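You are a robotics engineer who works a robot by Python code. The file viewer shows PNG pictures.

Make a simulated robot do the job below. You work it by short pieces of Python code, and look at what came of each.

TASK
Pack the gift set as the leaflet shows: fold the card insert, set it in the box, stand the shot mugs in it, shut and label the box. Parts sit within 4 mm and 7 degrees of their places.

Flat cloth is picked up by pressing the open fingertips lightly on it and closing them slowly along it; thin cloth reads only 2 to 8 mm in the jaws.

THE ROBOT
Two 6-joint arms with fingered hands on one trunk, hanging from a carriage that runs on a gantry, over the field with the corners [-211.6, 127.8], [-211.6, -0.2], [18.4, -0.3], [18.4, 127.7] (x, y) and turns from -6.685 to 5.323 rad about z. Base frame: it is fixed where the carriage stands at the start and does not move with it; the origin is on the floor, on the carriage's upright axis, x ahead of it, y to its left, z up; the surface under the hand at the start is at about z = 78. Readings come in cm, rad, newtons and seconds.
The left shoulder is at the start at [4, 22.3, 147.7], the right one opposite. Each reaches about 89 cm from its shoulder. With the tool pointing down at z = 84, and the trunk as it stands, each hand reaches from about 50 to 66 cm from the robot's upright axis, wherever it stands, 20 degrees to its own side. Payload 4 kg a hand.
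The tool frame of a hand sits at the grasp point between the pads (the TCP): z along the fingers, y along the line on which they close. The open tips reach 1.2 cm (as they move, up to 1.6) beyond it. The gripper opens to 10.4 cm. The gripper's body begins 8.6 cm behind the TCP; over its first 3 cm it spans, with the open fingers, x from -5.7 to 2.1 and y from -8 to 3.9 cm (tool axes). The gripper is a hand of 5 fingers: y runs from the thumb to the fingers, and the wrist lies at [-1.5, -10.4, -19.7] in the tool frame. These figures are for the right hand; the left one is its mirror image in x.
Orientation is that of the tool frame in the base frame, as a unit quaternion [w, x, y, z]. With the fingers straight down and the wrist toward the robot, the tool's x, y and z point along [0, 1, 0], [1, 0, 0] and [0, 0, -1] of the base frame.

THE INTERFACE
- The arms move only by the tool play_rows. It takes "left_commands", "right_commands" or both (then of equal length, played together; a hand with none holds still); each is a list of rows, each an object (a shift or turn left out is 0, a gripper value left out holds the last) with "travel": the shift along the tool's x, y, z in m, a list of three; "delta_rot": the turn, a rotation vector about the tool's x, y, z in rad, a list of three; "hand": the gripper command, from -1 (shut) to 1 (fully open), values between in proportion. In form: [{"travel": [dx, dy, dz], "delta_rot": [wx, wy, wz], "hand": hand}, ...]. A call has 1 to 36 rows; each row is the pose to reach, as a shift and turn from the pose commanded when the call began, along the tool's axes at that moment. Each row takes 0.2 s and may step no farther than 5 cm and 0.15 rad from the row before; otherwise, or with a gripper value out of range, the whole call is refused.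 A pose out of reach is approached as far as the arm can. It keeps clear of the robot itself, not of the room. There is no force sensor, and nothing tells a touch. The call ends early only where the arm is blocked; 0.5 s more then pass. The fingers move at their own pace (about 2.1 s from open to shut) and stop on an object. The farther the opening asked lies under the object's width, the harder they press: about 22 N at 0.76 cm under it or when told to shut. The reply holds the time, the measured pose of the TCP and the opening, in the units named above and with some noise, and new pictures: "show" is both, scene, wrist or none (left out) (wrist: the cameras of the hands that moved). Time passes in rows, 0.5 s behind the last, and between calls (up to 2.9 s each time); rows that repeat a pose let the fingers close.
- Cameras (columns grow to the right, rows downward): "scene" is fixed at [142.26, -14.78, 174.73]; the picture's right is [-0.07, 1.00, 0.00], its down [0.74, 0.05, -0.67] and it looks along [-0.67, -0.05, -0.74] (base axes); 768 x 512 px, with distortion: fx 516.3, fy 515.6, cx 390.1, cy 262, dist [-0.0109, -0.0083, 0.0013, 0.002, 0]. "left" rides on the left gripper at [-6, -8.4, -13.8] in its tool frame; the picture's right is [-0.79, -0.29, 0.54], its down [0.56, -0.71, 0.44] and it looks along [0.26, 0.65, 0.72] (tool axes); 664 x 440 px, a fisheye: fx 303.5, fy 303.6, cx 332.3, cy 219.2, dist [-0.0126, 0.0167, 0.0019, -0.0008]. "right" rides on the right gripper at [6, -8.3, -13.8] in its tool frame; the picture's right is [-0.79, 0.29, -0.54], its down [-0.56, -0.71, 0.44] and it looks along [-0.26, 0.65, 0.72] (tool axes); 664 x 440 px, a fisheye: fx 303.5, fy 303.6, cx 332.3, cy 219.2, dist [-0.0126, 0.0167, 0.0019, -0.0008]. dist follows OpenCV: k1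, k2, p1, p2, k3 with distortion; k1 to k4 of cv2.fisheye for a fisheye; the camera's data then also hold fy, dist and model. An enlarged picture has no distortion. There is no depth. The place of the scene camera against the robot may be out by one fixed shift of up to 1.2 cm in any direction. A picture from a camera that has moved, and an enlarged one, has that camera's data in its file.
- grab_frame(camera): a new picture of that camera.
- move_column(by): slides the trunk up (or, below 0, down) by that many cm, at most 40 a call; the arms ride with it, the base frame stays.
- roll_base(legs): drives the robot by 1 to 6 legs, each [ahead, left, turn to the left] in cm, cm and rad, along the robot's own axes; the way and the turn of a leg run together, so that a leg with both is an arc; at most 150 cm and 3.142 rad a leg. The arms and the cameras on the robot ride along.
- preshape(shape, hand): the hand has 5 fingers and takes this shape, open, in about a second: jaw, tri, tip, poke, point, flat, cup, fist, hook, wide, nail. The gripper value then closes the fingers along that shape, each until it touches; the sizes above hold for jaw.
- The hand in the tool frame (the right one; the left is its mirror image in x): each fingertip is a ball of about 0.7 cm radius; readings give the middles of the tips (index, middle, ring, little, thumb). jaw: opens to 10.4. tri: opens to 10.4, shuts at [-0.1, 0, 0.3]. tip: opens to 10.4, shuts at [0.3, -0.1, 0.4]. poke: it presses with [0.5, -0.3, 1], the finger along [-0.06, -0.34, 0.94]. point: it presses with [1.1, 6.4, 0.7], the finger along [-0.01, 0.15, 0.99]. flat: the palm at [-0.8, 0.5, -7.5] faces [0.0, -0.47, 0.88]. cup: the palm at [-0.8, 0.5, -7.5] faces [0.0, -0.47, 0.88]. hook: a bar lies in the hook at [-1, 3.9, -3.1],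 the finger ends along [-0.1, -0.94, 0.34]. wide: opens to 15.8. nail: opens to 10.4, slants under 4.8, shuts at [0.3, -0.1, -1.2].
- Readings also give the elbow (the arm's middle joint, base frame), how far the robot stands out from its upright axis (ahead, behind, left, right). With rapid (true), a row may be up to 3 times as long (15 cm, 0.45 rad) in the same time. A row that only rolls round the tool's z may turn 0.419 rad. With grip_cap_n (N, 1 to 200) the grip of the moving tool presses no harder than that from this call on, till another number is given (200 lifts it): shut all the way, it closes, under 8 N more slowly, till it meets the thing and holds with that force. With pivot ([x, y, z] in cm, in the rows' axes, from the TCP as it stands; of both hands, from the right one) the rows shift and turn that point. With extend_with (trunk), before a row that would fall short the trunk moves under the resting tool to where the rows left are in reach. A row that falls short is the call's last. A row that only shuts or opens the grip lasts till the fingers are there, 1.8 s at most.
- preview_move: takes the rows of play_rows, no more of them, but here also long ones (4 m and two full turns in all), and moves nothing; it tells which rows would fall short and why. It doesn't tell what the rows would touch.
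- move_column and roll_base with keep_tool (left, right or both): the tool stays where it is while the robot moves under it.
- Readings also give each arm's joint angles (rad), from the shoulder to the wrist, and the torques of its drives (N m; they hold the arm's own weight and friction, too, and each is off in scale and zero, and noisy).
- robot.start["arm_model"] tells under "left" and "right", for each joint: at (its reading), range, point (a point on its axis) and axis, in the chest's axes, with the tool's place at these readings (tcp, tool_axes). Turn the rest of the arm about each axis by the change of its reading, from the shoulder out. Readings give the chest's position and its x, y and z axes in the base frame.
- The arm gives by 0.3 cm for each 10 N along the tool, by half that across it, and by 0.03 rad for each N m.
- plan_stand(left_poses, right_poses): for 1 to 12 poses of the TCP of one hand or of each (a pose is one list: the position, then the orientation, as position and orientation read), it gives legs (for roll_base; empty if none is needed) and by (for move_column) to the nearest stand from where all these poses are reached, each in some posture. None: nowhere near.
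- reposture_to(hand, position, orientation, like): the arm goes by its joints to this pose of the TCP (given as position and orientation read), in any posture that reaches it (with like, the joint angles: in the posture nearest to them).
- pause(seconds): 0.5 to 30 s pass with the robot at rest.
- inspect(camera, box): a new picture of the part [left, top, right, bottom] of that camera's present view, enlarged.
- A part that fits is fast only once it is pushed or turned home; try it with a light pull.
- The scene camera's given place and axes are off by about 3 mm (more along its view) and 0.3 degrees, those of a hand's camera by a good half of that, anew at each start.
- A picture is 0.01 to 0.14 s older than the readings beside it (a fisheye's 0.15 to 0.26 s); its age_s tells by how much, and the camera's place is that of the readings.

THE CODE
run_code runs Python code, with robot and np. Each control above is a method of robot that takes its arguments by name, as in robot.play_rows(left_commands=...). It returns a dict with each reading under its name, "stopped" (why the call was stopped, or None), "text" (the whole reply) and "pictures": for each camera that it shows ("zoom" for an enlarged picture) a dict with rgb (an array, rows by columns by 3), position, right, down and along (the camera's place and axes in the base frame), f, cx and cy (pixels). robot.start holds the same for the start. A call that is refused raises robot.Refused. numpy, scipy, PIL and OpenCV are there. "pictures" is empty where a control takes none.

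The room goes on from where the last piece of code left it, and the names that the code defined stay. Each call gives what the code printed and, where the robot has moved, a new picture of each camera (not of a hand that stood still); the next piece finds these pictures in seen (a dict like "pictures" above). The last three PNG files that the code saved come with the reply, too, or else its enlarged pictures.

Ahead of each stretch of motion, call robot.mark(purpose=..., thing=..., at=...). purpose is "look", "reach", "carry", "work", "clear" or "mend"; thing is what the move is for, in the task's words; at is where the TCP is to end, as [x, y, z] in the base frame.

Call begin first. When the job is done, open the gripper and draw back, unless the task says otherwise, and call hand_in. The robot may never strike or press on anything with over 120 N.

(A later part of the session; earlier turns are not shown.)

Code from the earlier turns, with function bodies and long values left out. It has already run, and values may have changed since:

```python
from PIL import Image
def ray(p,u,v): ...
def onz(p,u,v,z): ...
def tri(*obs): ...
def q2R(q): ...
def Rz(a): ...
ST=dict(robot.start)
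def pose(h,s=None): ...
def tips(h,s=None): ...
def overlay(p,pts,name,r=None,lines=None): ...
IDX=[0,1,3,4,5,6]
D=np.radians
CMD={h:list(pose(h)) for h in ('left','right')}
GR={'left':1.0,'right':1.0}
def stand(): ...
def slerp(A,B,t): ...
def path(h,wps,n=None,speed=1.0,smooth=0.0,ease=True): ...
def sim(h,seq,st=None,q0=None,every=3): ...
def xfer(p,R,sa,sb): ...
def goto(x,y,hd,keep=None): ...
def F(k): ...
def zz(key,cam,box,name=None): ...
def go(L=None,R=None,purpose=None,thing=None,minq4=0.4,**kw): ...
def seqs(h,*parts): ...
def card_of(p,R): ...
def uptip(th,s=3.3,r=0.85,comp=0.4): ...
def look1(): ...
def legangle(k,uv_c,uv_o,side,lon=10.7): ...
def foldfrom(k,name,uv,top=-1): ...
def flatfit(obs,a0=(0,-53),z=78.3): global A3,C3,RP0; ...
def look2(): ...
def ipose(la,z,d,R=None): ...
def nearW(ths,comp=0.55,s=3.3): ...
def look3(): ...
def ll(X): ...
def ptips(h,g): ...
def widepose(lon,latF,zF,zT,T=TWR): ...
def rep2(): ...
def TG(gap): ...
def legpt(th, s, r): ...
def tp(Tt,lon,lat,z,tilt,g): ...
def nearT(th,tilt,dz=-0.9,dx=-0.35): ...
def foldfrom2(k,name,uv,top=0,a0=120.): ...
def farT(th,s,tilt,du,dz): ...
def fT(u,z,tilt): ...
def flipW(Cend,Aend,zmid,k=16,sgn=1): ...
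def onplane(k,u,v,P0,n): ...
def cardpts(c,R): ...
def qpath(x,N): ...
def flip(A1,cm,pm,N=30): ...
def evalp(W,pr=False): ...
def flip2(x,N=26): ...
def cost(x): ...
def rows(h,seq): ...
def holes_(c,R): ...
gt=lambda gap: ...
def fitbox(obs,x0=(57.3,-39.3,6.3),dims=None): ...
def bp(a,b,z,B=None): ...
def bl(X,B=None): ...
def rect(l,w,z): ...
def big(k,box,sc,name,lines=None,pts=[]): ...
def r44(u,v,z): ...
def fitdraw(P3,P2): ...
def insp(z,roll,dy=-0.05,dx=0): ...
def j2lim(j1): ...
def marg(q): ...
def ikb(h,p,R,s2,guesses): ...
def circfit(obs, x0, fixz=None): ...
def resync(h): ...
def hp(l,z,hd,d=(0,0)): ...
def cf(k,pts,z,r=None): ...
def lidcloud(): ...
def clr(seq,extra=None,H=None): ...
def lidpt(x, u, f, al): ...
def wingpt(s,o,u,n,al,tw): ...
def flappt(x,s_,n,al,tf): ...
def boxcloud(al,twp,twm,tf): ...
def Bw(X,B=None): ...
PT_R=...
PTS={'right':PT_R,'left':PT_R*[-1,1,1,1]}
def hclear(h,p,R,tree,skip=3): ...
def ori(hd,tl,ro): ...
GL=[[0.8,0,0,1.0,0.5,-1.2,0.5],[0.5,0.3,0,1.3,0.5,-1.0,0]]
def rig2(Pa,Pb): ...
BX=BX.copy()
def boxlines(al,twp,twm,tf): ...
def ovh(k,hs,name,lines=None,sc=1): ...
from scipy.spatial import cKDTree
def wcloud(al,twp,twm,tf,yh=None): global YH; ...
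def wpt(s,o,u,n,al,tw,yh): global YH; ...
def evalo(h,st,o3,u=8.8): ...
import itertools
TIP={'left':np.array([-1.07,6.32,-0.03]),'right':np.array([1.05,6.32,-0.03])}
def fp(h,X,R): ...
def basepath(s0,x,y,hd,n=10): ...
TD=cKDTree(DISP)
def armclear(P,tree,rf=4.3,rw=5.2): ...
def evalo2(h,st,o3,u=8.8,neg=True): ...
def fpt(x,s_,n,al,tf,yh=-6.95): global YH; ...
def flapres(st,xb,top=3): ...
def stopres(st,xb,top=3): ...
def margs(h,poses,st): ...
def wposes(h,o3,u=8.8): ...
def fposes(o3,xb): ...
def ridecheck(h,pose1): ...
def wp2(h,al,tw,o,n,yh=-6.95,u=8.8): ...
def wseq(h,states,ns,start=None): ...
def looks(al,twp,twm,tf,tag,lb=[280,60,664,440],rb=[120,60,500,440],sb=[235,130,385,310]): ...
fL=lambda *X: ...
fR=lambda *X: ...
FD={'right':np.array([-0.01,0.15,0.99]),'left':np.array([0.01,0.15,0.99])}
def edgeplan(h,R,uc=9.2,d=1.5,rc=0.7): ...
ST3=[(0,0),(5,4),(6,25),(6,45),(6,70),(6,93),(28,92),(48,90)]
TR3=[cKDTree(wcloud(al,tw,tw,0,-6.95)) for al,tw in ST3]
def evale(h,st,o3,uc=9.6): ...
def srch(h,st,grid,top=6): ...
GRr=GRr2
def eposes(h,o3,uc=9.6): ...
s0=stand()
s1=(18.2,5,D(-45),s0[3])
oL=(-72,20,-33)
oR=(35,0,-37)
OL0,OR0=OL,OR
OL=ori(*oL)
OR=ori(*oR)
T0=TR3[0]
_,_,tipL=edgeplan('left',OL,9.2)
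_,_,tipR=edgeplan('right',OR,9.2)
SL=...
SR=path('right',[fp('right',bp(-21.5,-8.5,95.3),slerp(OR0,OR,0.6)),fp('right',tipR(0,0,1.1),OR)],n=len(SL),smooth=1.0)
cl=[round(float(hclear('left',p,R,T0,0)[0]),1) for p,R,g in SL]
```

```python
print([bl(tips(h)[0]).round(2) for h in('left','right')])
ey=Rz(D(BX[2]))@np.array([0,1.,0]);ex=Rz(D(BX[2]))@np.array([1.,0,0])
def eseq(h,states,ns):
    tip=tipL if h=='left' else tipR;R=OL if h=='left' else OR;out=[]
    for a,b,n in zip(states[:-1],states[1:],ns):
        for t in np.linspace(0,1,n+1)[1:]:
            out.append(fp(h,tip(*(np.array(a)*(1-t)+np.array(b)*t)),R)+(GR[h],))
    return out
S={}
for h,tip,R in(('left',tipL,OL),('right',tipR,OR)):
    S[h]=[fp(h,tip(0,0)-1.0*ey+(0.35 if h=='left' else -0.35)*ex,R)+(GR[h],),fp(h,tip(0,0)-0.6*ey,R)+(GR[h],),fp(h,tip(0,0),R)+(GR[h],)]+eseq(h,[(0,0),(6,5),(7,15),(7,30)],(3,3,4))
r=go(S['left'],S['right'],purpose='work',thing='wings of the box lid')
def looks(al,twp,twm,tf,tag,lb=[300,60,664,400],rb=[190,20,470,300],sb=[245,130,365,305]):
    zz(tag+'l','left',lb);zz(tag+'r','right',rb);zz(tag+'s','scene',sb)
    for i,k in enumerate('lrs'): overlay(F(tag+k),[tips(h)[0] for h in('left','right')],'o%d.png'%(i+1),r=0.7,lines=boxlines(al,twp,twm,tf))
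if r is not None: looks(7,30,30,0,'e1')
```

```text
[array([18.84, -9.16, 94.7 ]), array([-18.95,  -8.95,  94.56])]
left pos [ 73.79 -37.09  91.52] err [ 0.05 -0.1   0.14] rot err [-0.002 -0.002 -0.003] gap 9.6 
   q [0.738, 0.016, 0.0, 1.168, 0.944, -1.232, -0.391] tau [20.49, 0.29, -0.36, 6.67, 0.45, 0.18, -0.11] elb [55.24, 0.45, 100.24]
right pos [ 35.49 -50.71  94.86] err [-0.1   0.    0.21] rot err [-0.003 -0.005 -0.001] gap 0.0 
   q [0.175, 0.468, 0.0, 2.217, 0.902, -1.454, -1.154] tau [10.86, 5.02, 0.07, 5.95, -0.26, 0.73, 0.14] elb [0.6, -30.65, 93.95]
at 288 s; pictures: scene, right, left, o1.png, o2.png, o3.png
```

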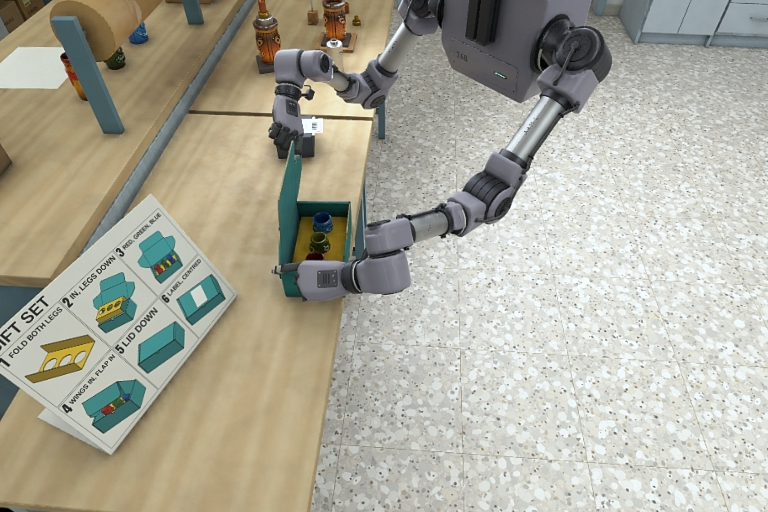

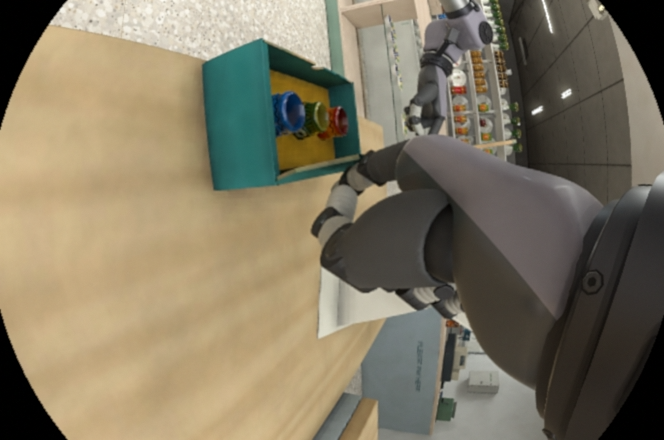

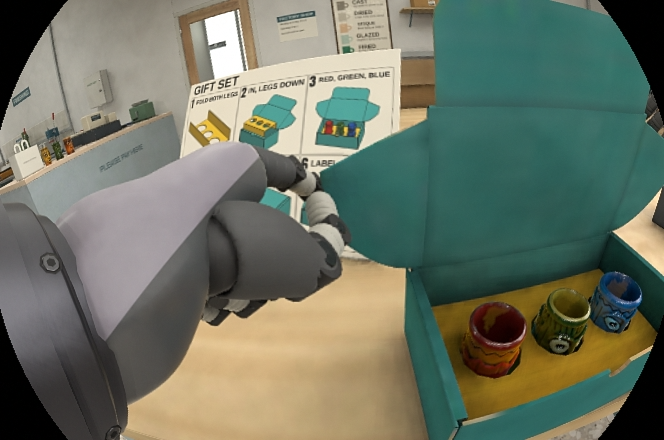

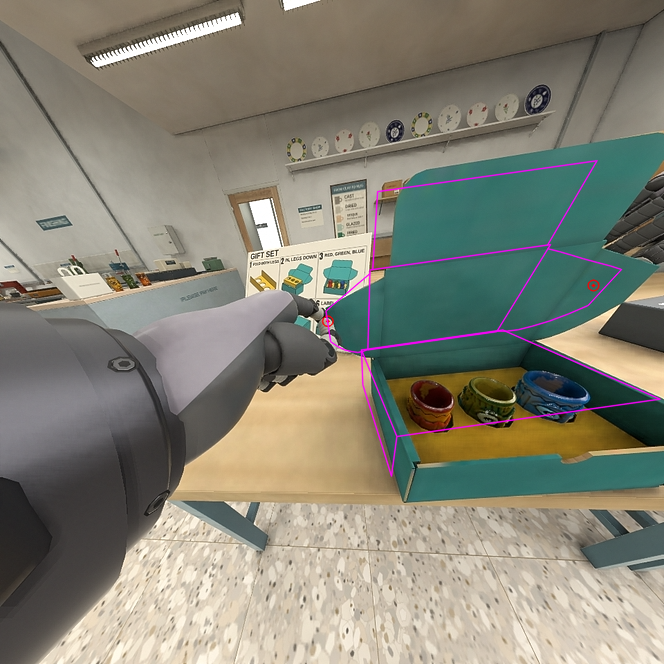

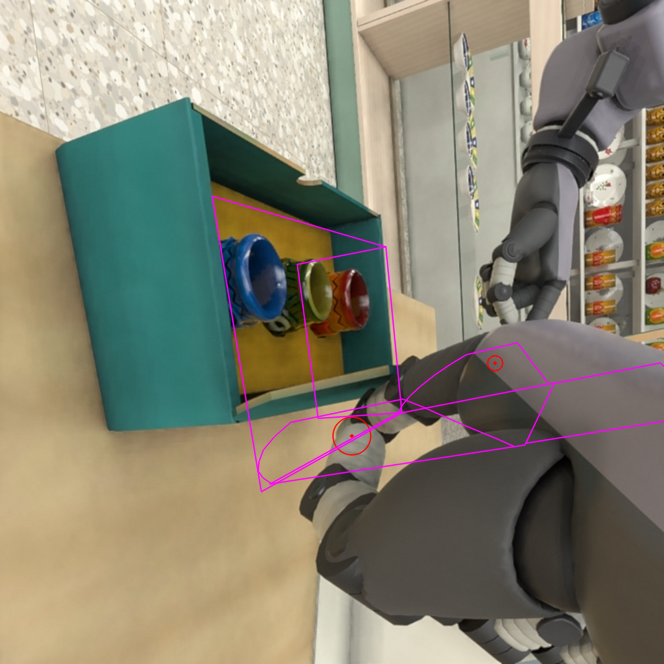

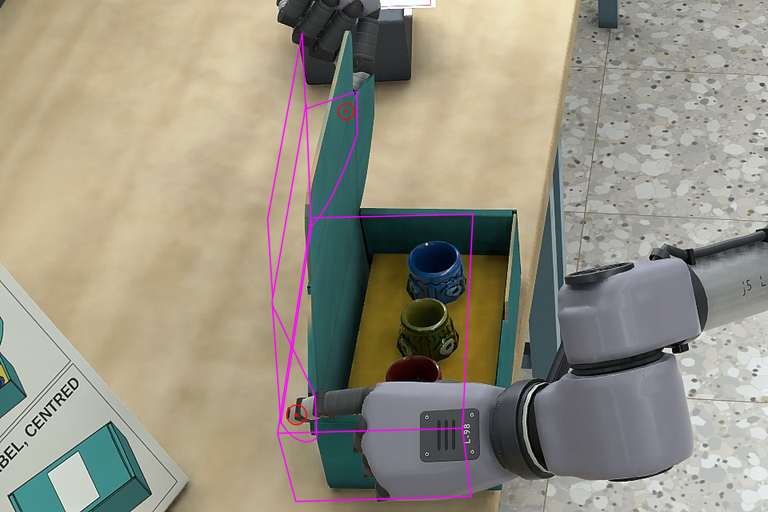

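```python
zz('f1l','left',[270,130,400,260],'x1.png');zz('f1r','right',[270,120,400,250],'x2.png');zz('f1s','scene',[265,115,325,175],'x3.png')
obs=[('e1r',(-1,1,0),56,150),('e1r',(-1,-1,0),108,431),('e1r',(-1,1,1),189,97),('e1s',(1,-1,0),329,488),('e1s',(-1,1,1),518,210),('e1l',(1,1,0),406,502),('e1l',(1,1,1),414,465),('e1l',(1,-1,1),372,358)]
x=fitbox(obs,(56.3,-38,3),[24.7,14.1,8.35])
BXb=BX.copy();BX[:3]=x
print([bl(tips(h)[0]).round(2) for h in('left','right')],ST['left_fingertips'][0],ST['right_fingertips'][0])
```

```text
[ 55.83 -37.98   2.75] [-3.4 -1.2 -3.   0.6 -1.7  1.8 -4.4 -1.  -3.   1.3 -5.3  2.5  0.6  3.1
  1.5 -1.9]
[array([18.55, -5.76, 94.29]), array([-16.05,  -7.49,  94.22])] [-1.14, 6.34, -0.01] [1.19, 6.4, -0.09]
at 288 s; pictures: x1.png, x2.png, x3.png
```

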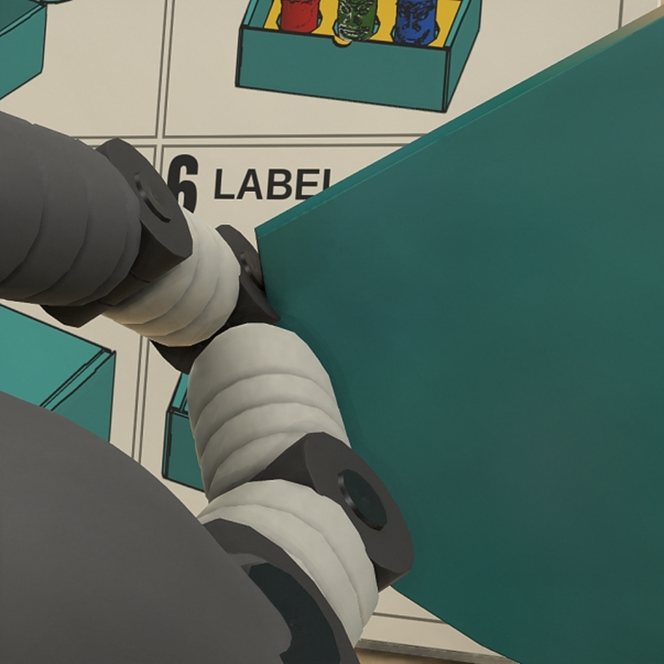

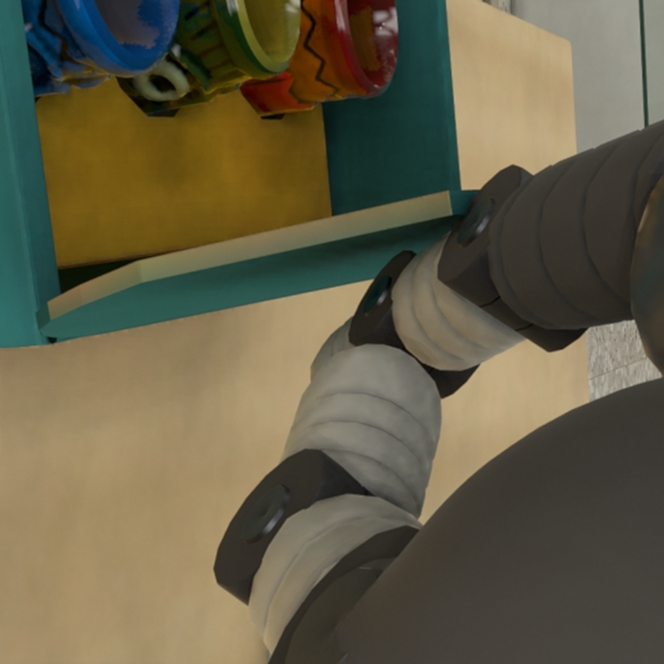

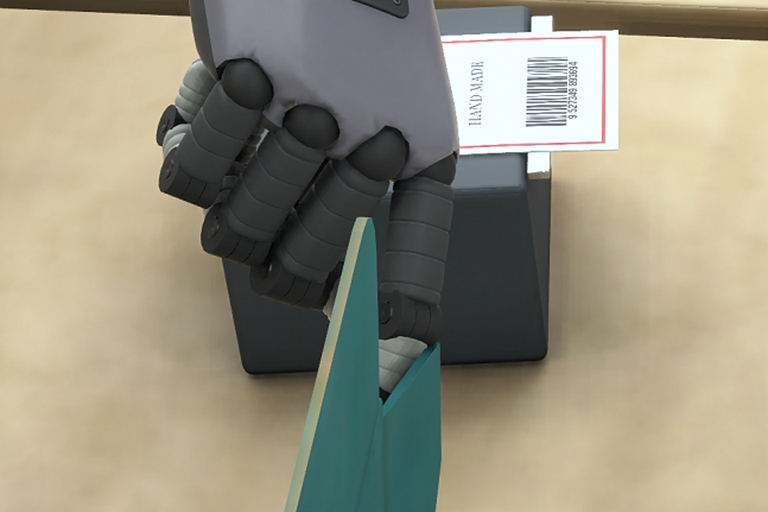

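```python
X,e=tri((F('f1s'),436,344),(F('f1r'),452,203));print('-x wing top corner',bl(X).round(2),e)
for z in(96.4,96.6,96.8): print(z,bl(onz(F('f1s'),436,344,z)).round(2),bl(onz(F('f1l'),258,230,z)).round(2))
for xx in(18.0,18.25): print(bl(onplane('f1l',258,230,bp(xx,0,0),Rz(D(BX[2]))@np.array([1.,0,0]))).round(2))
print('root top',bl(onz(F('f1s'),381,403,99.25)).round(2),'flap',bl(onz(F('f1s'),364,218,106.8)).round(2))
print('wing lower corner',bl(onplane('f1r',140,272,bp(-18.2,0,0),Rz(D(BX[2]))@np.array([1.,0,0]))).round(2),'root',bl(onplane('f1r',48,315,bp(-11.4,0,0),Rz(D(BX[2]))@np.array([1.,0,0]))).round(2))
overlay(F('e1l'),[],'o1.png',lines=boxlines(5,5,5,0));overlay(F('e1s'),[],'o2.png',lines=boxlines(5,5,5,0));overlay(F('f1r'),[],'o3.png',lines=boxlines(5,5,5,0))
```

```text
-x wing top corner [-18.09  -5.18  96.58] [0.06, 0.06]
96.4 [-18.33  -5.18  96.4 ] [18.46 -4.82 96.4 ]
96.6 [-18.06  -5.12  96.6 ] [18.42 -4.25 96.6 ]
96.8 [-17.78  -5.06  96.8 ] [18.37 -3.68 96.8 ]
[18.    0.96 98.43]
[18.25 -2.17 97.33]
root top [-11.68  -5.45  99.25] flap [ -9.66  -4.6  106.8 ]
wing lower corner [-18.2   -5.72  92.3 ] root [-11.4   -6.61  86.12]
at 288 s; pictures: o1.png, o2.png, o3.png
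```

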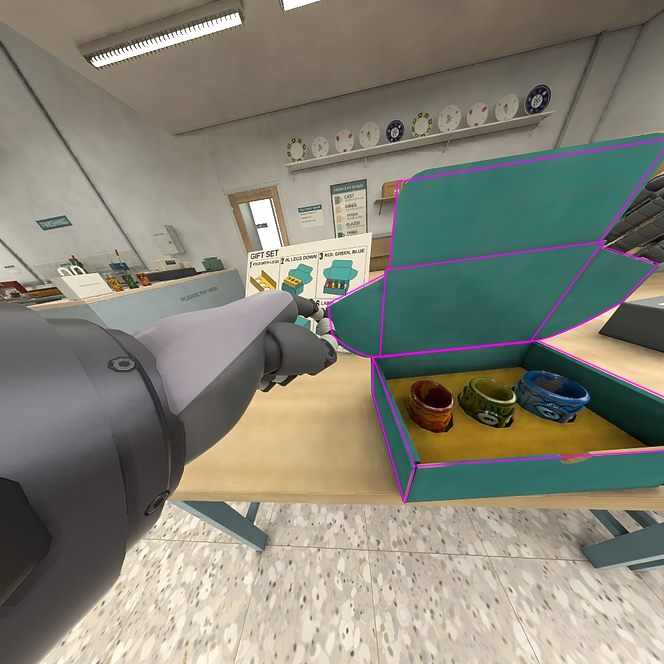

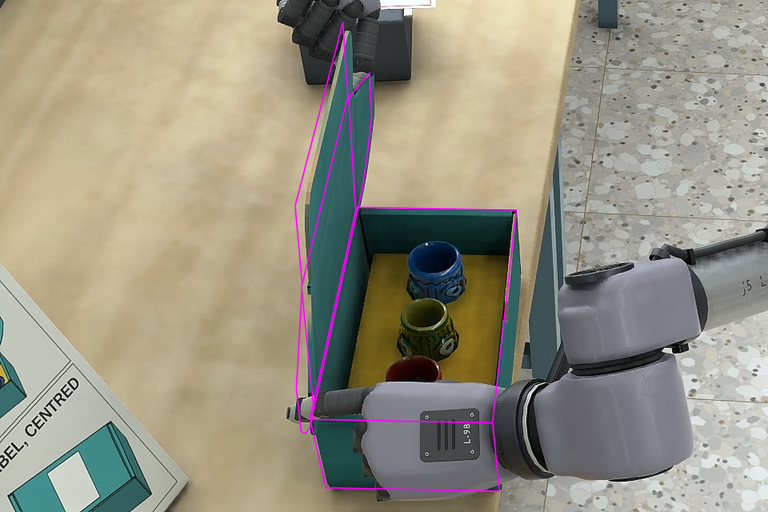

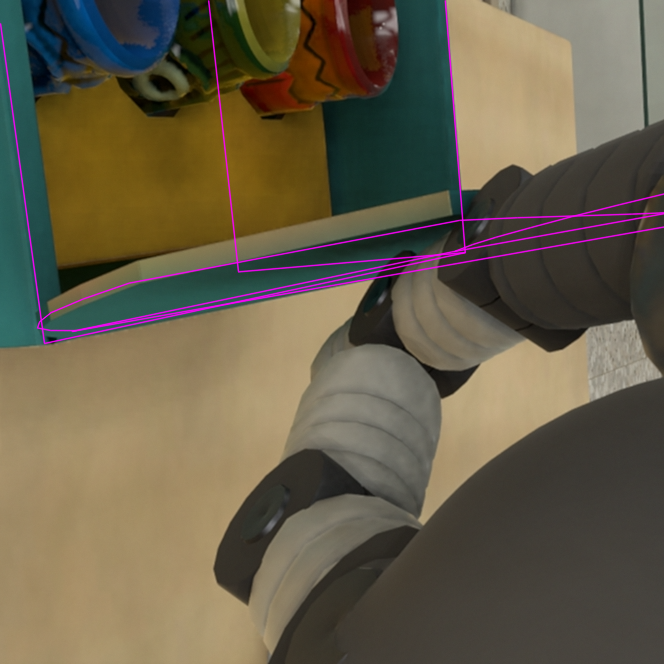

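```python
BX[:3]=[55.95,-38.0,2.75]
def fgeo(h,R):
    s=1 if h=='left' else -1;Bm=Rz(D(BX[2]));f=Bm.T@R@FD[h];f=f/np.linalg.norm(f)
    fi=np.array([-s*f[0],f[1]]);dirh=np.degrees(np.arctan2(fi[1],fi[0]));el=np.degrees(np.arccos(-f[2]))
    psi=90+dirh if dirh<0 else dirh-90
    return s,f,psi,el,dirh>0
def etip(h,R,al,tw,uc,d=1.5,rc=0.75,dy=0,gap=0):
    s,f,psi,el,fw=fgeo(h,R);nh=np.array([-s*np.cos(D(psi)),np.sin(D(psi)),0])
    return bp(*(wingpt(s,7.0,uc,0.1,al,tw)-(rc+gap)*nh+d*f+[0,dy,0]))
ST4=[(0,0,0),(6,5,0),(0,30,-1.5),(0,60,-3),(0,75,-3),(0,90,-3),(20,90,-3),(38,90,-3)]
def cloudsh(al,tw,dy): return wcloud(al,tw,tw,0,-6.95)+dy*(Rz(D(BX[2]))@np.array([0,1.,0]))
TR4=[cKDTree(cloudsh(*s)) for s in ST4]
def evalf(h,st,o3,uc=8.8,rng=(8,24)):
    R=ori(*o3);s,f,psi,el,fw=fgeo(h,R)
    if not(rng[0]<=psi<=rng[1] and 35<=el<=72): return None
    m=[];c=[];dc=[];q=None;qs=[]
    for (al,tw,dy),T in zip(ST4,TR4):
        p,_=fp(h,etip(h,R,al,tw,uc,dy=dy),R)
        q,e,P=ikb(h,p,R,st,([q] if q is not None else [np.array(ST[h+'_joint angles'])])+(GL if h=='left' else GRr))
        if e>0.1: return None
        m.append(marg(q));c.append(hclear(h,p,R,T,5));dc.append(min(armclear(P,TD),hclear(h,p,R,TD)[0]));qs.append(q[IDX].round(2).tolist())
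    return dict(o=o3,fw=bool(fw),psi=round(psi),el=round(el),m=round(float(min(m)),2),c=np.round(min(c),1).tolist(),dc=round(float(min(dc)),1),q0=qs[0],q1=qs[-1])
def srch2(h,st,grid,top=5):
    res=[e for e in (evalf(h,st,o) for o in grid) if e]
    res.sort(key=lambda e:-(min(e['m'],0.45)*3+min(e['c'][0],1.0)+min(e['dc'],3)/2));[print('   ',e) for e in res[:top]]
for st in(stand(),(18.2,3,D(-32),123.5)):
    print('==',np.round(st,2))
    srch2('left',st,itertools.product((-100,-90,-80,-70,-60,-50,-40),(10,20,30,40,50),(-50,-40,-30,-20,-10,0)))
    srch2('right',st,itertools.product((-40,-30,-20,-10,0,10,20,30,40),(-40,-30,-20,-10,0,10,20,30,40),(-60,-50,-40,-30,30,40,50,60)),8)
```

```text
== [ 18.29   4.94  -0.77 123.56]
    {'o': (-100, 30, 0), 'fw': False, 'psi': 12, 'el': 39, 'm': 0.49, 'c': [1.1, 17.0], 'dc': 53.6, 'q0': [0.87, -0.01, 0.94, 0.98, -1.14, -1.08], 'q1': [0.45, -0.0, 1.46, 0.95, -1.21, -0.99]}
    {'o': (-90, 30, -10), 'fw': False, 'psi': 17, 'el': 40, 'm': 0.55, 'c': [1.1, 17.0], 'dc': 53.2, 'q0': [0.82, -0.02, 1.0, 0.97, -1.12, -0.89], 'q1': [0.42, -0.01, 1.49, 0.94, -1.18, -0.81]}
    {'o': (-80, 30, -20), 'fw': False, 'psi': 22, 'el': 43, 'm': 0.62, 'c': [1.0, 17.0], 'dc': 52.8, 'q0': [0.77, -0.02, 1.07, 0.97, -1.09, -0.71], 'q1': [0.38, -0.02, 1.51, 0.95, -1.13, -0.66]}
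    {'o': (-70, 30, -30), 'fw': False, 'psi': 24, 'el': 48, 'm': 0.59, 'c': [1.0, 17.0], 'dc': 52.4, 'q0': [0.71, -0.03, 1.13, 0.99, -1.03, -0.56], 'q1': [0.34, -0.03, 1.54, 0.98, -1.06, -0.54]}
    {'o': (-60, 30, -40), 'fw': False, 'psi': 24, 'el': 54, 'm': 0.44, 'c': [0.8, 17.0], 'dc': 51.9, 'q0': [0.65, -0.04, 1.18, 1.03, -0.94, -0.45], 'q1': [0.29, -0.05, 1.55, 1.02, -0.96, -0.44]}
== [ 18.2    3.    -0.56 123.5 ]
    {'o': (-90, 30, -10), 'fw': False, 'psi': 17, 'el': 40, 'm': 0.06, 'c': [1.1, 17.0], 'dc': 50.8, 'q0': [1.08, -0.2, 0.51, 1.01, -1.05, -1.14], 'q1': [0.54, -0.22, 1.29, 0.85, -1.26, -0.97]}
    {'o': (-80, 30, -20), 'fw': False, 'psi': 22, 'el': 43, 'm': 0.01, 'c': [1.0, 17.0], 'dc': 50.2, 'q0': [0.97, -0.21, 0.68, 0.98, -1.05, -0.92], 'q1': [0.5, -0.22, 1.32, 0.87, -1.22, -0.82]}
    {'o': (-70, 30, -30), 'fw': False, 'psi': 24, 'el': 48, 'm': -0.1, 'c': [1.0, 17.0], 'dc': 49.5, 'q0': [0.88, -0.22, 0.8, 0.99, -1.02, -0.76], 'q1': [0.45, -0.23, 1.35, 0.91, -1.16, -0.69]}
    {'o': (-80, 40, -20), 'fw': False, 'psi': 17, 'el': 52, 'm': 0.03, 'c': [0.5, 17.0], 'dc': 51.3, 'q0': [1.02, -0.17, 0.48, 1.3, -0.97, -1.25], 'q1': [0.48, -0.18, 1.25, 1.11, -1.11, -1.02]}
    {'o': (-70, 40, -30), 'fw': False, 'psi': 19, 'el': 56, 'm': 0.03, 'c': [0.4, 17.0], 'dc': 50.6, 'q0': [0.91, -0.18, 0.65, 1.29, -0.94, -1.07], 'q1': [0.44, -0.19, 1.27, 1.15, -1.06, -0.93]}
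    {'o': (-10, 40, -50), 'fw': False, 'psi': 21, 'el': 67, 'm': 0.12, 'c': [1.2, 16.0], 'dc': 11.8, 'q0': [-0.63, 0.36, 2.11, -1.51, -0.47, 1.2], 'q1': [-0.56, -0.04, 1.94, -2.22, -0.32, 1.58]}
    {'o': (0, -20, 40), 'fw': True, 'psi': 8, 'el': 40, 'm': 0.15, 'c': [0.5, 5.0], 'dc': 6.5, 'q0': [0.07, 1.15, 1.99, 1.81, -1.49, 0.24], 'q1': [0.13, 0.59, 2.09, 1.33, -1.78, 0.36]}
    {'o': (10, -20, 60), 'fw': True, 'psi': 9, 'el': 58, 'm': 0.07, 'c': [0.2, 5.0], 'dc': 6.4, 'q0': [0.25, 0.94, 1.68, 1.96, -1.82, 0.2], 'q1': [0.22, 0.59, 1.8, 1.64, -1.83, 0.3]}
    {'o': (-10, -30, 40), 'fw': True, 'psi': 9, 'el': 43, 'm': 0.03, 'c': [0.3, 5.0], 'dc': 6.3, 'q0': [0.1, 1.13, 2.06, 1.74, -1.57, 0.55], 'q1': [0.16, 0.52, 2.13, 1.24, -1.92, 0.64]}
    {'o': (20, -10, 40), 'fw': True, 'psi': 16, 'el': 39, 'm': -0.01, 'c': [0.1, 5.0], 'dc': 6.0, 'q0': [0.28, 0.92, 1.77, 1.79, -1.83, -0.16], 'q1': [0.25, 0.54, 1.86, 1.44, -1.9, -0.08]}
    {'o': (10, -20, 50), 'fw': True, 'psi': 13, 'el': 49, 'm': 0.02, 'c': [0.0, 5.0], 'dc': 6.2, 'q0': [0.25, 0.95, 1.78, 1.85, -1.81, 0.16], 'q1': [0.23, 0.57, 1.88, 1.5, -1.88, 0.25]}
    {'o': (0, -30, 50), 'fw': True, 'psi': 12, 'el': 51, 'm': 0.0, 'c': [0.0, 5.0], 'dc': 6.1, 'q0': [0.21, 1.0, 1.88, 1.82, -1.76, 0.44], 'q1': [0.21, 0.56, 1.98, 1.43, -1.91, 0.55]}
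    {'o': (20, -10, 50), 'fw': True, 'psi': 15, 'el': 49, 'm': -0.02, 'c': [-0.1, 5.0], 'dc': 6.1, 'q0': [0.32, 0.87, 1.64, 1.87, -1.92, -0.11], 'q1': [0.28, 0.54, 1.74, 1.57, -1.92, -0.03]}
at 288 s; pictures: none, as the robot has not moved
```

```python
zz('k1','scene',[266,122,306,162],'x1.png')
big('pl2',[250,230,520,440],3,'x2.png')
Image.fromarray(F('x1s')['rgb'][0:140,180:340]).resize((800,700),Image.BICUBIC).save('x3.png')
```

```text
at 288 s; pictures: x1.png, x2.png, x3.png
```

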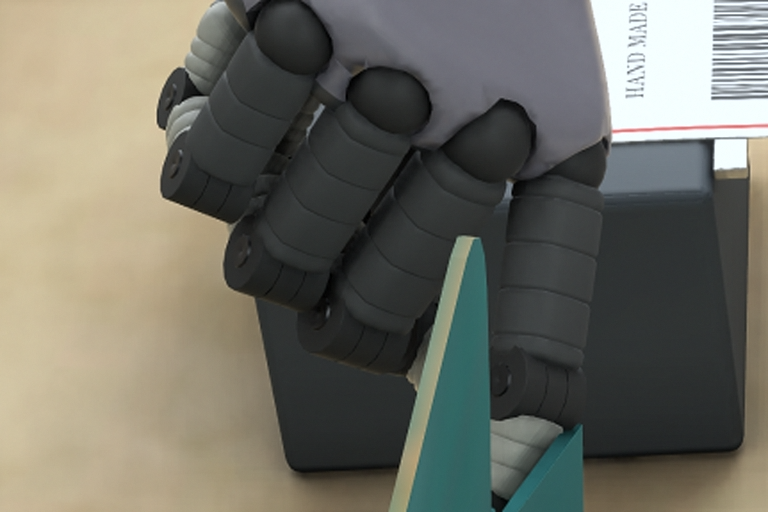

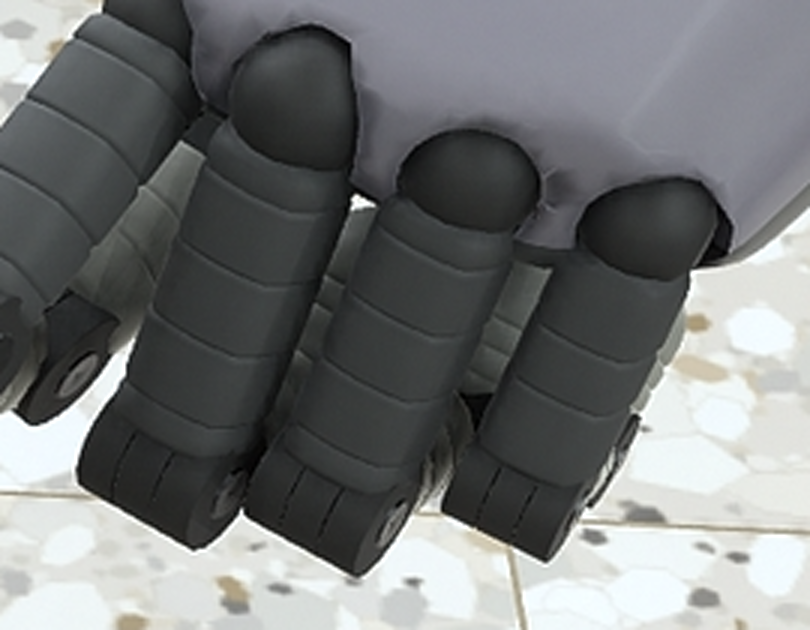

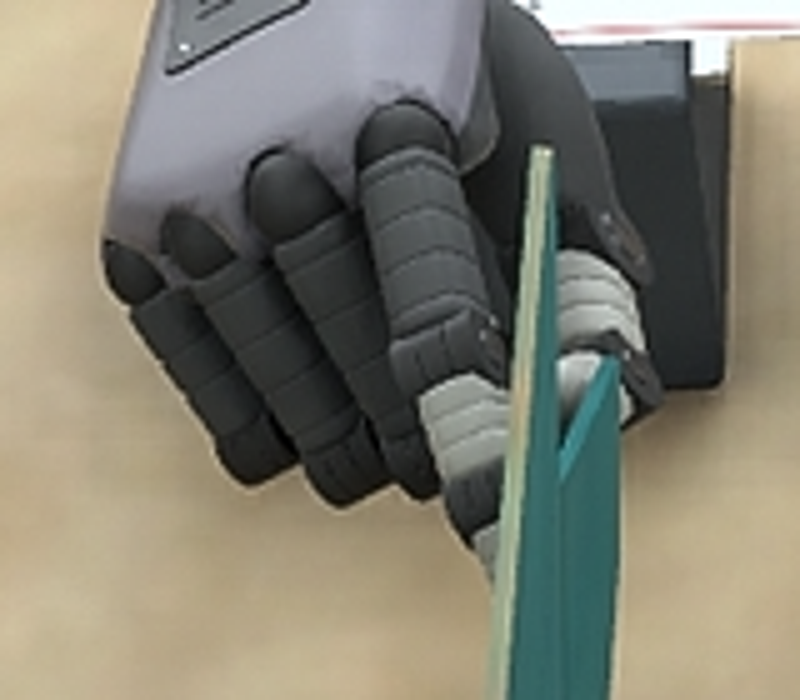

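```python
def tray(k,u,v,P,R,mir=False):
    p=F(k);d=ray(p,u,v);d=d[1] if isinstance(d,tuple) else d
    o=R.T@(p['position']-P);d=R.T@d;d=d/np.linalg.norm(d)
    if mir: o=o*[-1,1,1];d=d*[-1,1,1]
    return o,d
def meet(rs):
    A=sum(np.eye(3)-np.outer(d,d) for o,d in rs);b=sum((np.eye(3)-np.outer(d,d))@o for o,d in rs);X=np.linalg.solve(A,b)
    return X.round(2),[round(float(np.linalg.norm(np.cross(X-o,d))),2) for o,d in rs]
Pk,Rk=pose('right');Pl=np.array([60.45,6.7,100.08]);Rl=q2R([0.175,0.893,0.406,0.085]);Px=np.array([36.18,-43.75,90.7]);Rx1=OR0
for nm,a,b,c in(('mid',(362,332),(165,478),(412,462)),('ring',(280,268),(332,508),(345,463)),('little',(206,183),(515,505),(260,447))):
    rs=[tray('k1',*a,Pk,Rk),tray('pl2',250+b[0]/3,230+b[1]/3,Pl,Rl,True),tray('x1s',180+c[0]/5,c[1]/5,Px,Rx1)]
    print(nm,meet(rs),[r_[1].round(2) for r_ in rs])
for nm,a,b in(('mid',(320,317),(230,490)),('ring',(241,250),(394,523)),('little',(172,166),(573,525))):
    print(nm,meet([tray('k1',*a,Pk,Rk),tray('pl2',250+b[0]/3,230+b[1]/3,Pl,Rl,True)]))
for nm,a,b,c in(('mcp mid',(485,143),(295,98),(292,192)),('mcp ring',(388,103),(470,182),(195,245)),('mcp little',(293,38),(655,228),(130,272))):
    print(nm,meet([tray('k1',*a,Pk,Rk),tray('pl2',250+b[0]/3,230+b[1]/3,Pl,Rl,True),tray('x1s',180+c[0]/5,c[1]/5,Px,Rx1)]))
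print('idx pip',meet([tray('k1',540,388,Pk,Rk),tray('x1s',180+445/5,348/5,Px,Rx1)]))
```

```text
mid (array([-1.27,  3.01, -3.13]), [0.15, 0.11, 0.07]) [array([ 0.54, -0.79,  0.3 ]), array([ 0.34, -0.88,  0.33]), array([-0.41, -0.91, -0.04])]
ring (array([-2.94,  2.08, -3.56]), [0.11, 0.17, 0.07]) [array([ 0.53, -0.8 ,  0.3 ]), array([ 0.33, -0.89,  0.33]), array([-0.42, -0.91, -0.04])]
little (array([-4.7 ,  1.3 , -4.45]), [0.08, 0.19, 0.12]) [array([ 0.52, -0.8 ,  0.3 ]), array([ 0.31, -0.89,  0.32]), array([-0.42, -0.9 , -0.05])]
mid (array([-2.21,  3.09, -3.35]), [0.07, 0.07])
ring (array([-3.96,  2.36, -3.8 ]), [0.01, 0.01])
little (array([-5.74,  1.78, -4.7 ]), [0.07, 0.07])
mcp mid (array([-0.96,  3.36, -8.  ]), [0.19, 0.11, 0.15])
mcp ring (array([-3.2 ,  3.15, -8.01]), [0.17, 0.15, 0.09])
mcp little (array([-5.06,  2.14, -8.22]), [0.17, 0.17, 0.06])
idx pip (array([ 1.35,  5.54, -4.34]), [0.12, 0.12])
at 288 s; pictures: none, as the robot has not moved
```

```python
PIPm=np.array([-1.2,2.9,-3.25]);PIPr=np.array([-3.0,2.15,-3.65]);PIPl=np.array([-4.8,1.45,-4.55])
for i,pp,mc,dp in((7,PIPm,(-1,3.0,-8.1),(-1.05,0.1,-3.6)),(10,PIPr,(-3.2,2.8,-8.1),(-2.8,-0.4,-4.2)),(13,PIPl,(-5.1,2.0,-8.3),(-4.5,-0.7,-5.0))):
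    PT_R[i]=np.r_[pp,1.0];PT_R[i+1]=np.r_[dp,0.9];PT_R[i+2]=np.r_[(pp+mc)/2,1.0]
PT_R[4]=[1.2,5.5,-4.4,1.0]
PTS['right']=PT_R.copy();PTS['left']=PT_R*[-1,1,1,1];PTS['left'][0,:3]=TIP['left']
GRV=(PIPm+PIPr)/2
def ggeo(R):
    Bm=Rz(D(BX[2]));v=Bm.T@R@(PIPm-PIPr);psi=np.degrees(np.arctan2(-v[0],v[1]));return psi,v[2],np.hypot(v[0],v[1])
def gpose(R,al,tw,uc,dy=0,gap=0,depth=0.62):
    psi,dz,w=ggeo(R);nh=np.array([np.cos(D(psi)),np.sin(D(psi)),0]);Bm=Rz(D(BX[2]))
    X=wingpt(-1,7.0,uc,0.0,al,min(tw,55))-(depth+gap)*nh
    if tw>55:   # ring knuckle rides on the face
        X55=wingpt(-1,7.0,uc,0.0,al,55)-depth*nh+Bm.T@R@(PIPr-GRV)
        c=np.array([wingpt(-1,1,0,0,al,55),wingpt(-1,0,1,0,al,55),wingpt(-1,0,0,1,al,55)])-wingpt(-1,0,0,0,al,55)
        o,u,n=c@(X55-wingpt(-1,0,0,0,al,55));t=min(1,(tw-55)/20)
        X=wingpt(-1,o-0.9*D(tw-55),u,n*(1-t)+1.1*t+gap,al,tw)-Bm.T@R@(PIPr-GRV)
    return bp(*(X+[0,dy,0]))-R@GRV,R
def evalg(st,o3,uc=8.6):
    R=ori(*o3);psi,dz,w=ggeo(R)
    if not(3<=psi<=25 and abs(dz)<1.2): return None
    m=[];c=[];dc=[];q=None;qs=[];idx=[i for i in range(30) if i not in(7,10)]
    for (al,tw,dy),T in zip(ST4,TR4):
        p,_=gpose(R,al,tw,uc,dy)
        q,e,P=ikb('right',p,R,st,([q] if q is not None else [np.array(ST['right_joint angles'])])+GRr)
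        if e>0.1: return None
        S=PTS['right'][idx];d=T.query(p+S[:,:3]@R.T)[0]-S[:,3]
        m.append(marg(q));c.append((round(float(d.min()),1),idx[d.argmin()],al,tw));dc.append(min(armclear(P,TD),hclear('right',p,R,TD)[0]));qs.append(q[IDX].round(2).tolist())
    return dict(o=o3,psi=round(psi),dz=round(float(dz),1),m=round(float(min(m)),2),c=min(c),dc=round(float(min(dc)),1),q0=qs[0],q1=qs[-1])
res=[e for e in(evalg(stand(),o) for o in itertools.product((10,20,30,40,50),(0,10,20,30,40,50),(-40,-30,-20,-10,0,10,20))) if e]
res.sort(key=lambda e:-(min(e['m'],0.35)*3+min(e['c'][0],0.6)+min(e['dc'],3)/2));[print('   ',e) for e in res[:14]]
```

```text
{'o': (50, 30, -30), 'psi': 4, 'dz': -0.7, 'm': 0.48, 'c': (0.3, 13, 0, 90), 'dc': 4.4, 'q0': [0.11, 0.66, 1.9, 1.76, -1.18, -1.49], 'q1': [0.05, 0.26, 1.93, 1.38, -1.29, -1.51]}
    {'o': (20, 40, 20), 'psi': 4, 'dz': 0.7, 'm': 0.52, 'c': (0.2, 13, 0, 90), 'dc': 4.1, 'q0': [0.21, 0.62, 1.71, 1.95, -1.4, -0.93], 'q1': [0.14, 0.3, 1.76, 1.63, -1.42, -0.94]}
    {'o': (40, 20, -20), 'psi': 3, 'dz': -0.7, 'm': 0.36, 'c': (0.2, 13, 0, 90), 'dc': 9.2, 'q0': [0.12, 0.62, 2.03, 1.46, -1.3, -1.14], 'q1': [0.06, 0.15, 2.04, 1.05, -1.46, -1.24]}
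    {'o': (40, 40, -10), 'psi': 6, 'dz': -0.1, 'm': 0.59, 'c': (0.2, 13, 0, 90), 'dc': 4.3, 'q0': [0.17, 0.64, 1.77, 1.91, -1.3, -1.29], 'q1': [0.1, 0.3, 1.82, 1.57, -1.35, -1.3]}
    {'o': (30, 50, 0), 'psi': 4, 'dz': 0.3, 'm': 0.65, 'c': (0.3, 13, 20, 90), 'dc': 2.6, 'q0': [0.14, 0.64, 1.7, 2.08, -1.24, -1.3], 'q1': [0.08, 0.31, 1.74, 1.76, -1.27, -1.3]}
    {'o': (40, 30, -10), 'psi': 7, 'dz': -0.2, 'm': 0.48, 'c': (0.1, 13, 38, 90), 'dc': 6.5, 'q0': [0.19, 0.63, 1.87, 1.71, -1.36, -1.17], 'q1': [0.12, 0.25, 1.91, 1.35, -1.45, -1.2]}
    {'o': (50, 20, -30), 'psi': 7, 'dz': -0.9, 'm': 0.41, 'c': (0.1, 13, 0, 90), 'dc': 6.7, 'q0': [0.12, 0.64, 1.98, 1.55, -1.27, -1.4], 'q1': [0.07, 0.2, 2.0, 1.16, -1.41, -1.47]}
    {'o': (50, 40, -20), 'psi': 9, 'dz': -0.3, 'm': 0.57, 'c': (0.1, 13, 38, 90), 'dc': 3.8, 'q0': [0.2, 0.63, 1.72, 1.94, -1.35, -1.47], 'q1': [0.12, 0.3, 1.77, 1.62, -1.38, -1.48]}
    {'o': (30, 30, 10), 'psi': 7, 'dz': 0.3, 'm': 0.36, 'c': (0.0, 13, 38, 90), 'dc': 6.4, 'q0': [0.27, 0.6, 1.78, 1.76, -1.52, -0.91], 'q1': [0.18, 0.26, 1.83, 1.42, -1.57, -0.94]}
    {'o': (30, 40, 10), 'psi': 8, 'dz': 0.4, 'm': 0.47, 'c': (0.0, 13, 20, 90), 'dc': 4.3, 'q0': [0.24, 0.61, 1.69, 1.93, -1.46, -1.06], 'q1': [0.16, 0.3, 1.74, 1.62, -1.47, -1.07]}
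    {'o': (50, 30, -20), 'psi': 11, 'dz': -0.5, 'm': 0.48, 'c': (0.0, 13, 0, 90), 'dc': 5.9, 'q0': [0.2, 0.63, 1.82, 1.76, -1.39, -1.38], 'q1': [0.13, 0.27, 1.87, 1.41, -1.45, -1.4]}
    {'o': (50, 10, -30), 'psi': 12, 'dz': -1.1, 'm': 0.34, 'c': (0.0, 13, 0, 90), 'dc': 9.5, 'q0': [0.16, 0.58, 2.05, 1.35, -1.4, -1.34], 'q1': [0.09, 0.11, 2.06, 0.93, -1.56, -1.47]}
    {'o': (40, 20, -10), 'psi': 8, 'dz': -0.4, 'm': 0.32, 'c': (0.0, 13, 0, 90), 'dc': 8.9, 'q0': [0.22, 0.59, 1.94, 1.52, -1.48, -1.06], 'q1': [0.15, 0.18, 1.97, 1.13, -1.6, -1.13]}
    {'o': (40, 40, 0), 'psi': 12, 'dz': 0.2, 'm': 0.43, 'c': (-0.1, 13, 0, 90), 'dc': 4.4, 'q0': [0.27, 0.6, 1.66, 1.92, -1.51, -1.2], 'q1': [0.19, 0.3, 1.72, 1.62, -1.51, -1.22]}
at 288 s; pictures: none, as the robot has not moved
```

```python
def gpose(R,al,tw,uc,dy=0,gap=0,depth=0.55):
    psi,dz,w=ggeo(R);nh=np.array([np.cos(D(psi)),np.sin(D(psi)),0]);Bm=Rz(D(BX[2]));t0=33-psi;rr=Bm.T@R@(PIPr-GRV)
    if tw<=t0: X=wingpt(-1,7.0,uc,0.0,al,tw)-(depth+gap)*nh
    else:
        X0=wingpt(-1,7.0,uc,0.0,0,t0)-depth*nh+rr;O=wingpt(-1,0,0,0,0,t0)
        c=np.array([wingpt(-1,1,0,0,0,t0),wingpt(-1,0,1,0,0,t0),wingpt(-1,0,0,1,0,t0)])-O;o,u,n=c@(X0-O)
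        t=min(1,(tw-t0)/15);X=wingpt(-1,o-1.1*D(tw-t0),u,n*(1-t)+1.12*t+gap,al,tw)-rr
    return bp(*(X+[0,dy,0]))-R@GRV,R
def lpose(R,al,tw,uc,dy=0,gap=0,d=1.5,rc=0.75):
    s,f,psi,el,fw=fgeo('left',R);nh=np.array([-np.cos(D(psi)),np.sin(D(psi)),0]);tt=90-psi
    if tw<=tt: X=wingpt(1,7.0,uc,0.1,al,tw)-(rc+gap)*nh+d*f
    else: X=wingpt(1,7.0-d*np.sin(D(el))-0.7*D(tw-tt),uc+d*f[2],0.85+gap,al,tw)
    return fp('left',bp(*(X+[0,dy,0])),R)
def evalg(st,o3,uc=8.6):
    R=ori(*o3);psi,dz,w=ggeo(R)
    if not(-8<=psi<=3 and abs(dz)<1.2): return None
    m=[];c=[];dc=[];q=None;qs=[];idx=[i for i in range(30) if i not in(7,10)]
    for (al,tw,dy),T in zip(ST4,TR4):
        p,_=gpose(R,al,tw,uc,dy)
        q,e,P=ikb('right',p,R,st,([q] if q is not None else [np.array(ST['right_joint angles'])])+GRr)
        if e>0.1: return None
        S=PTS['right'][idx];d=T.query(p+S[:,:3]@R.T)[0]-S[:,3]
        m.append(marg(q));c.append((round(float(d.min()),1),idx[d.argmin()],al,tw));dc.append(min(armclear(P,TD),hclear('right',p,R,TD)[0]));qs.append(q[IDX].round(2).tolist())
    return dict(o=o3,psi=round(psi),dz=round(float(dz),1),m=round(float(min(m)),2),c=sorted(c)[:3],dc=round(float(min(dc)),1),q0=qs[0],q1=qs[-1])
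res=[e for e in(evalg(stand(),o) for o in itertools.product((20,25,30,35,40,45),(10,20,30,40),(-30,-20,-10,0,10))) if e]
res.sort(key=lambda e:-(min(e['m'],0.4)*3+min(e['c'][0][0],0.6)+min(e['dc'],4)/2));[print('   ',e) for e in res[:8]]
for o in((-90,33,-12),(-85,33,-17),(-95,35,-7),(-88,28,-12)): print(evalf('left',stand(),o,8.6))
```

```text
{'o': (20, 40, 0), 'psi': -8, 'dz': 0.2, 'm': 0.43, 'c': [(0.7, 13, 0, 90), (0.7, 13, 20, 90), (0.7, 13, 38, 90)], 'dc': 5.9, 'q0': [0.03, 0.68, 1.95, 1.79, -1.02, -1.02], 'q1': [-0.02, 0.25, 1.98, 1.39, -1.17, -1.03]}
    {'o': (30, 40, -10), 'psi': -4, 'dz': -0.1, 'm': 0.46, 'c': [(0.6, 13, 0, 90), (0.6, 13, 20, 90), (0.6, 13, 38, 90)], 'dc': 5.5, 'q0': [0.05, 0.68, 1.92, 1.83, -1.06, -1.2], 'q1': [-0.0, 0.26, 1.96, 1.43, -1.18, -1.19]}
    {'o': (35, 40, -20), 'psi': -6, 'dz': -0.3, 'm': 0.44, 'c': [(0.6, 13, 38, 90), (0.7, 13, 0, 90), (0.7, 13, 20, 90)], 'dc': 5.4, 'q0': [0.01, 0.68, 1.94, 1.83, -0.98, -1.33], 'q1': [-0.03, 0.25, 1.97, 1.43, -1.12, -1.33]}
    {'o': (25, 30, 0), 'psi': -3, 'dz': 0.0, 'm': 0.42, 'c': [(0.5, 13, 0, 90), (0.5, 13, 20, 90), (0.5, 13, 38, 90)], 'dc': 7.7, 'q0': [0.11, 0.65, 1.96, 1.64, -1.24, -0.91], 'q1': [0.06, 0.22, 2.01, 1.24, -1.38, -0.94]}
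    {'o': (25, 40, 0), 'psi': -3, 'dz': 0.2, 'm': 0.49, 'c': [(0.5, 13, 0, 90), (0.5, 13, 20, 90), (0.5, 13, 38, 90)], 'dc': 5.4, 'q0': [0.08, 0.67, 1.88, 1.85, -1.13, -1.08], 'q1': [0.03, 0.28, 1.93, 1.47, -1.24, -1.07]}
    {'o': (40, 40, -20), 'psi': -1, 'dz': -0.3, 'm': 0.5, 'c': [(0.5, 13, 0, 90), (0.5, 13, 20, 90), (0.5, 13, 38, 90)], 'dc': 4.5, 'q0': [0.07, 0.67, 1.87, 1.89, -1.1, -1.39], 'q1': [0.01, 0.28, 1.92, 1.51, -1.2, -1.38]}
    {'o': (45, 30, -30), 'psi': -1, 'dz': -0.7, 'm': 0.42, 'c': [(0.5, 13, 0, 90), (0.5, 13, 20, 90), (0.5, 13, 38, 90)], 'dc': 5.4, 'q0': [0.05, 0.67, 1.97, 1.7, -1.08, -1.42], 'q1': [-0.0, 0.23, 2.01, 1.3, -1.23, -1.44]}
    {'o': (30, 30, -10), 'psi': -3, 'dz': -0.2, 'm': 0.39, 'c': [(0.5, 13, 0, 90), (0.5, 13, 20, 90), (0.5, 13, 38, 90)], 'dc': 8.0, 'q0': [0.08, 0.66, 2.0, 1.6, -1.16, -1.03], 'q1': [0.02, 0.2, 2.03, 1.2, -1.33, -1.07]}
{'o': (-90, 33, -12), 'fw': False, 'psi': 19, 'el': 43, 'm': 0.48, 'c': [0.7, 17.0], 'dc': 54.0, 'q0': [0.84, 0.0, 0.93, 1.08, -1.1, -0.96], 'q1': [0.43, 0.01, 1.44, 1.04, -1.15, -0.87]}
{'o': (-85, 33, -17), 'fw': False, 'psi': 21, 'el': 44, 'm': 0.52, 'c': [0.7, 17.0], 'dc': 53.8, 'q0': [0.81, 0.0, 0.97, 1.08, -1.08, -0.87], 'q1': [0.41, 0.0, 1.45, 1.05, -1.12, -0.8]}
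{'o': (-95, 35, -7), 'fw': False, 'psi': 17, 'el': 44, 'm': 0.43, 'c': [0.6, 17.0], 'dc': 54.5, 'q0': [0.86, 0.01, 0.88, 1.13, -1.1, -1.09], 'q1': [0.44, 0.02, 1.41, 1.09, -1.14, -0.98]}
{'o': (-88, 28, -12), 'fw': False, 'psi': 19, 'el': 38, 'm': 0.56, 'c': [1.0, 17.0], 'dc': 52.9, 'q0': [0.82, -0.02, 1.01, 0.92, -1.14, -0.82], 'q1': [0.43, -0.03, 1.49, 0.89, -1.2, -0.76]}
at 288 s; pictures: none, as the robot has not moved
```

```python
OL1,OR1=OL,OR
OL=ori(-88,29,-12);OR=ori(27,30,-5);print(ggeo(OR),fgeo('left',OL)[2:4])
ey=Rz(D(BX[2]))@np.array([0,1.,0]);ex=Rz(D(BX[2]))@np.array([1.,0,0]);ez=np.array([0,0,1.])
Ta=cKDTree(wcloud(2,2,2,0,-6.95));Tb=cKDTree(wcloud(6,4,4,0,-6.95))
pG=gpose(OR,2,2,8.4,gap=1.3)[0];print('index tip at pre',bl(pG+OR@TIP['right']).round(1))
p0,R0=CMD['right']
SR=seqs('right',([(p0-1.2*ex-1.0*ey,R0)],dict(n=2)),([fp('right',bp(-20.8,-8.0,94.8),slerp(R0,OR,0.45)),(pG-4.6*ex-0.8*ey,slerp(R0,OR,0.95)),(pG-3*ex,OR),(pG,OR)],dict(speed=0.65,smooth=0.6)))
pl=lpose(OL,2,2,8.6)[0]+0.45*ex-0.8*ey
p0,R0=CMD['left']
SL=seqs('left',([(p0+0.9*ex-1.0*ey,R0)],dict(n=2)),([(pl,OL)],dict(n=8)))
print(len(SR),[round(float(hclear('right',p,R,Ta,0)[0]),1) for p,R,g in SR]);print([round(float(hclear('right',p,R,Tb,0)[0]),1) for p,R,g in SR]);print([round(float(hclear('left',p,R,Ta,0)[0]),1) for p,R,g in SL])
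q=sim('left',SL,every=4);q=sim('right',SR,every=3)
```

```text
(np.float64(-3.55402803623961), np.float64(-0.10595432341444028), np.float64(1.987781094927153)) (np.float64(18.797818654760604), np.float64(39.194646432158684))
index tip at pre [-16.6  -1.6  93.6]
15 [-0.4, 0.3, 0.4, 0.7, 1.2, 1.6, 2.0, 2.0, 2.0, 2.6, 3.4, 4.0, 3.4, 1.8, 1.1]
[0.3, 0.9, 1.2, 1.5, 1.9, 2.2, 2.5, 2.3, 2.0, 2.3, 2.9, 3.4, 3.2, 1.6, 0.8]
[0.0, 0.4, 0.4, 0.4, 0.6, 0.7, 0.7, 0.7, 0.7, 0.7]
   3 [ 75.  -38.3  91.3] e0.0 [ 0.8   0.    1.05  0.95 -1.19 -0.5 ] elb [ 56.  -1. 102.] wr [ 81. -20. 103.]
   7 [ 76.1 -39.7  90.8] e0.0 [ 0.83 -0.01  0.99  0.95 -1.13 -0.78] elb [ 56.  -1. 103.] wr [ 81. -21. 102.]
   9 [ 76.4 -40.1  90.7] e0.0 [ 0.84 -0.02  0.97  0.96 -1.12 -0.86] elb [ 56.  -2. 103.] wr [ 81. -22. 102.]
left rows 10 worst 0.01 jump 0.07
   2 [ 34.2 -51.7  94.6] e0.0 [ 0.13  0.62  2.21  1.02 -1.34 -1.11] elb [ -4. -33.  96.] wr [ 19. -49. 111.]
   5 [ 31.9 -51.4  93.9] e0.0 [ 0.06  0.87  2.14  1.36 -1.12 -1.04] elb [-10. -36. 101.] wr [ 16. -53. 110.]
   8 [ 30.8 -48.9  92.5] e0.0 [-0.02  0.97  2.08  1.66 -0.99 -1.06] elb [-12. -36. 104.] wr [ 15. -54. 107.]
   11 [ 31.  -44.9  90.7] e0.0 [-0.07  0.94  2.05  1.83 -0.98 -1.08] elb [-13. -35. 103.] wr [ 14. -53. 103.]
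   14 [ 35.  -43.8  90.5] e0.0 [ 0.04  0.71  2.02  1.65 -1.14 -0.97] elb [ -7. -33.  98.] wr [ 18. -52. 102.]
right rows 15 worst 0.02 jump 0.13
at 288 s; pictures: none, as the robot has not moved
```

```python
r=go(SL,SR,purpose='mend',thing='wings of the box lid, new contact after the slip')
if r is not None:
    zz('g0l','left',[260,110,460,310]);zz('g0r','right',[150,100,450,400]);zz('g0s','scene',[265,115,335,185])
    pr,Rr_=pose('right');pts=[tips('left')[0],pr+Rr_@PIPm,pr+Rr_@PIPr]
    for i,k in enumerate('lrs'): overlay(F('g0'+k),pts,'o%d.png'%(i+1),r=0.9,lines=boxlines(2,2,2,0))
```

```text
left pos [ 76.33 -40.23  90.65] err [-0.04 -0.13 -0.02] rot err [ 0.    -0.002 -0.009] gap 0.0 
   q [0.843, -0.009, 0.0, 0.965, 0.965, -1.122, -0.859] tau [21.95, 0.01, -0.42, 7.06, 0.53, 0.36, -0.07] elb [55.94, -1.58, 102.82]
right pos [ 35.13 -43.79  90.57] err [0.1  0.04 0.08] rot err [0.004 0.    0.001] gap 0.0 
   q [0.061, 0.684, 0.0, 2.012, 1.634, -1.168, -0.963] tau [9.27, 8.6, 0.1, 6.22, 0.26, 0.71, 0.15] elb [-6.77, -32.56, 96.93]
at 292 s; pictures: scene, right, left, o1.png, o2.png, o3.png
```

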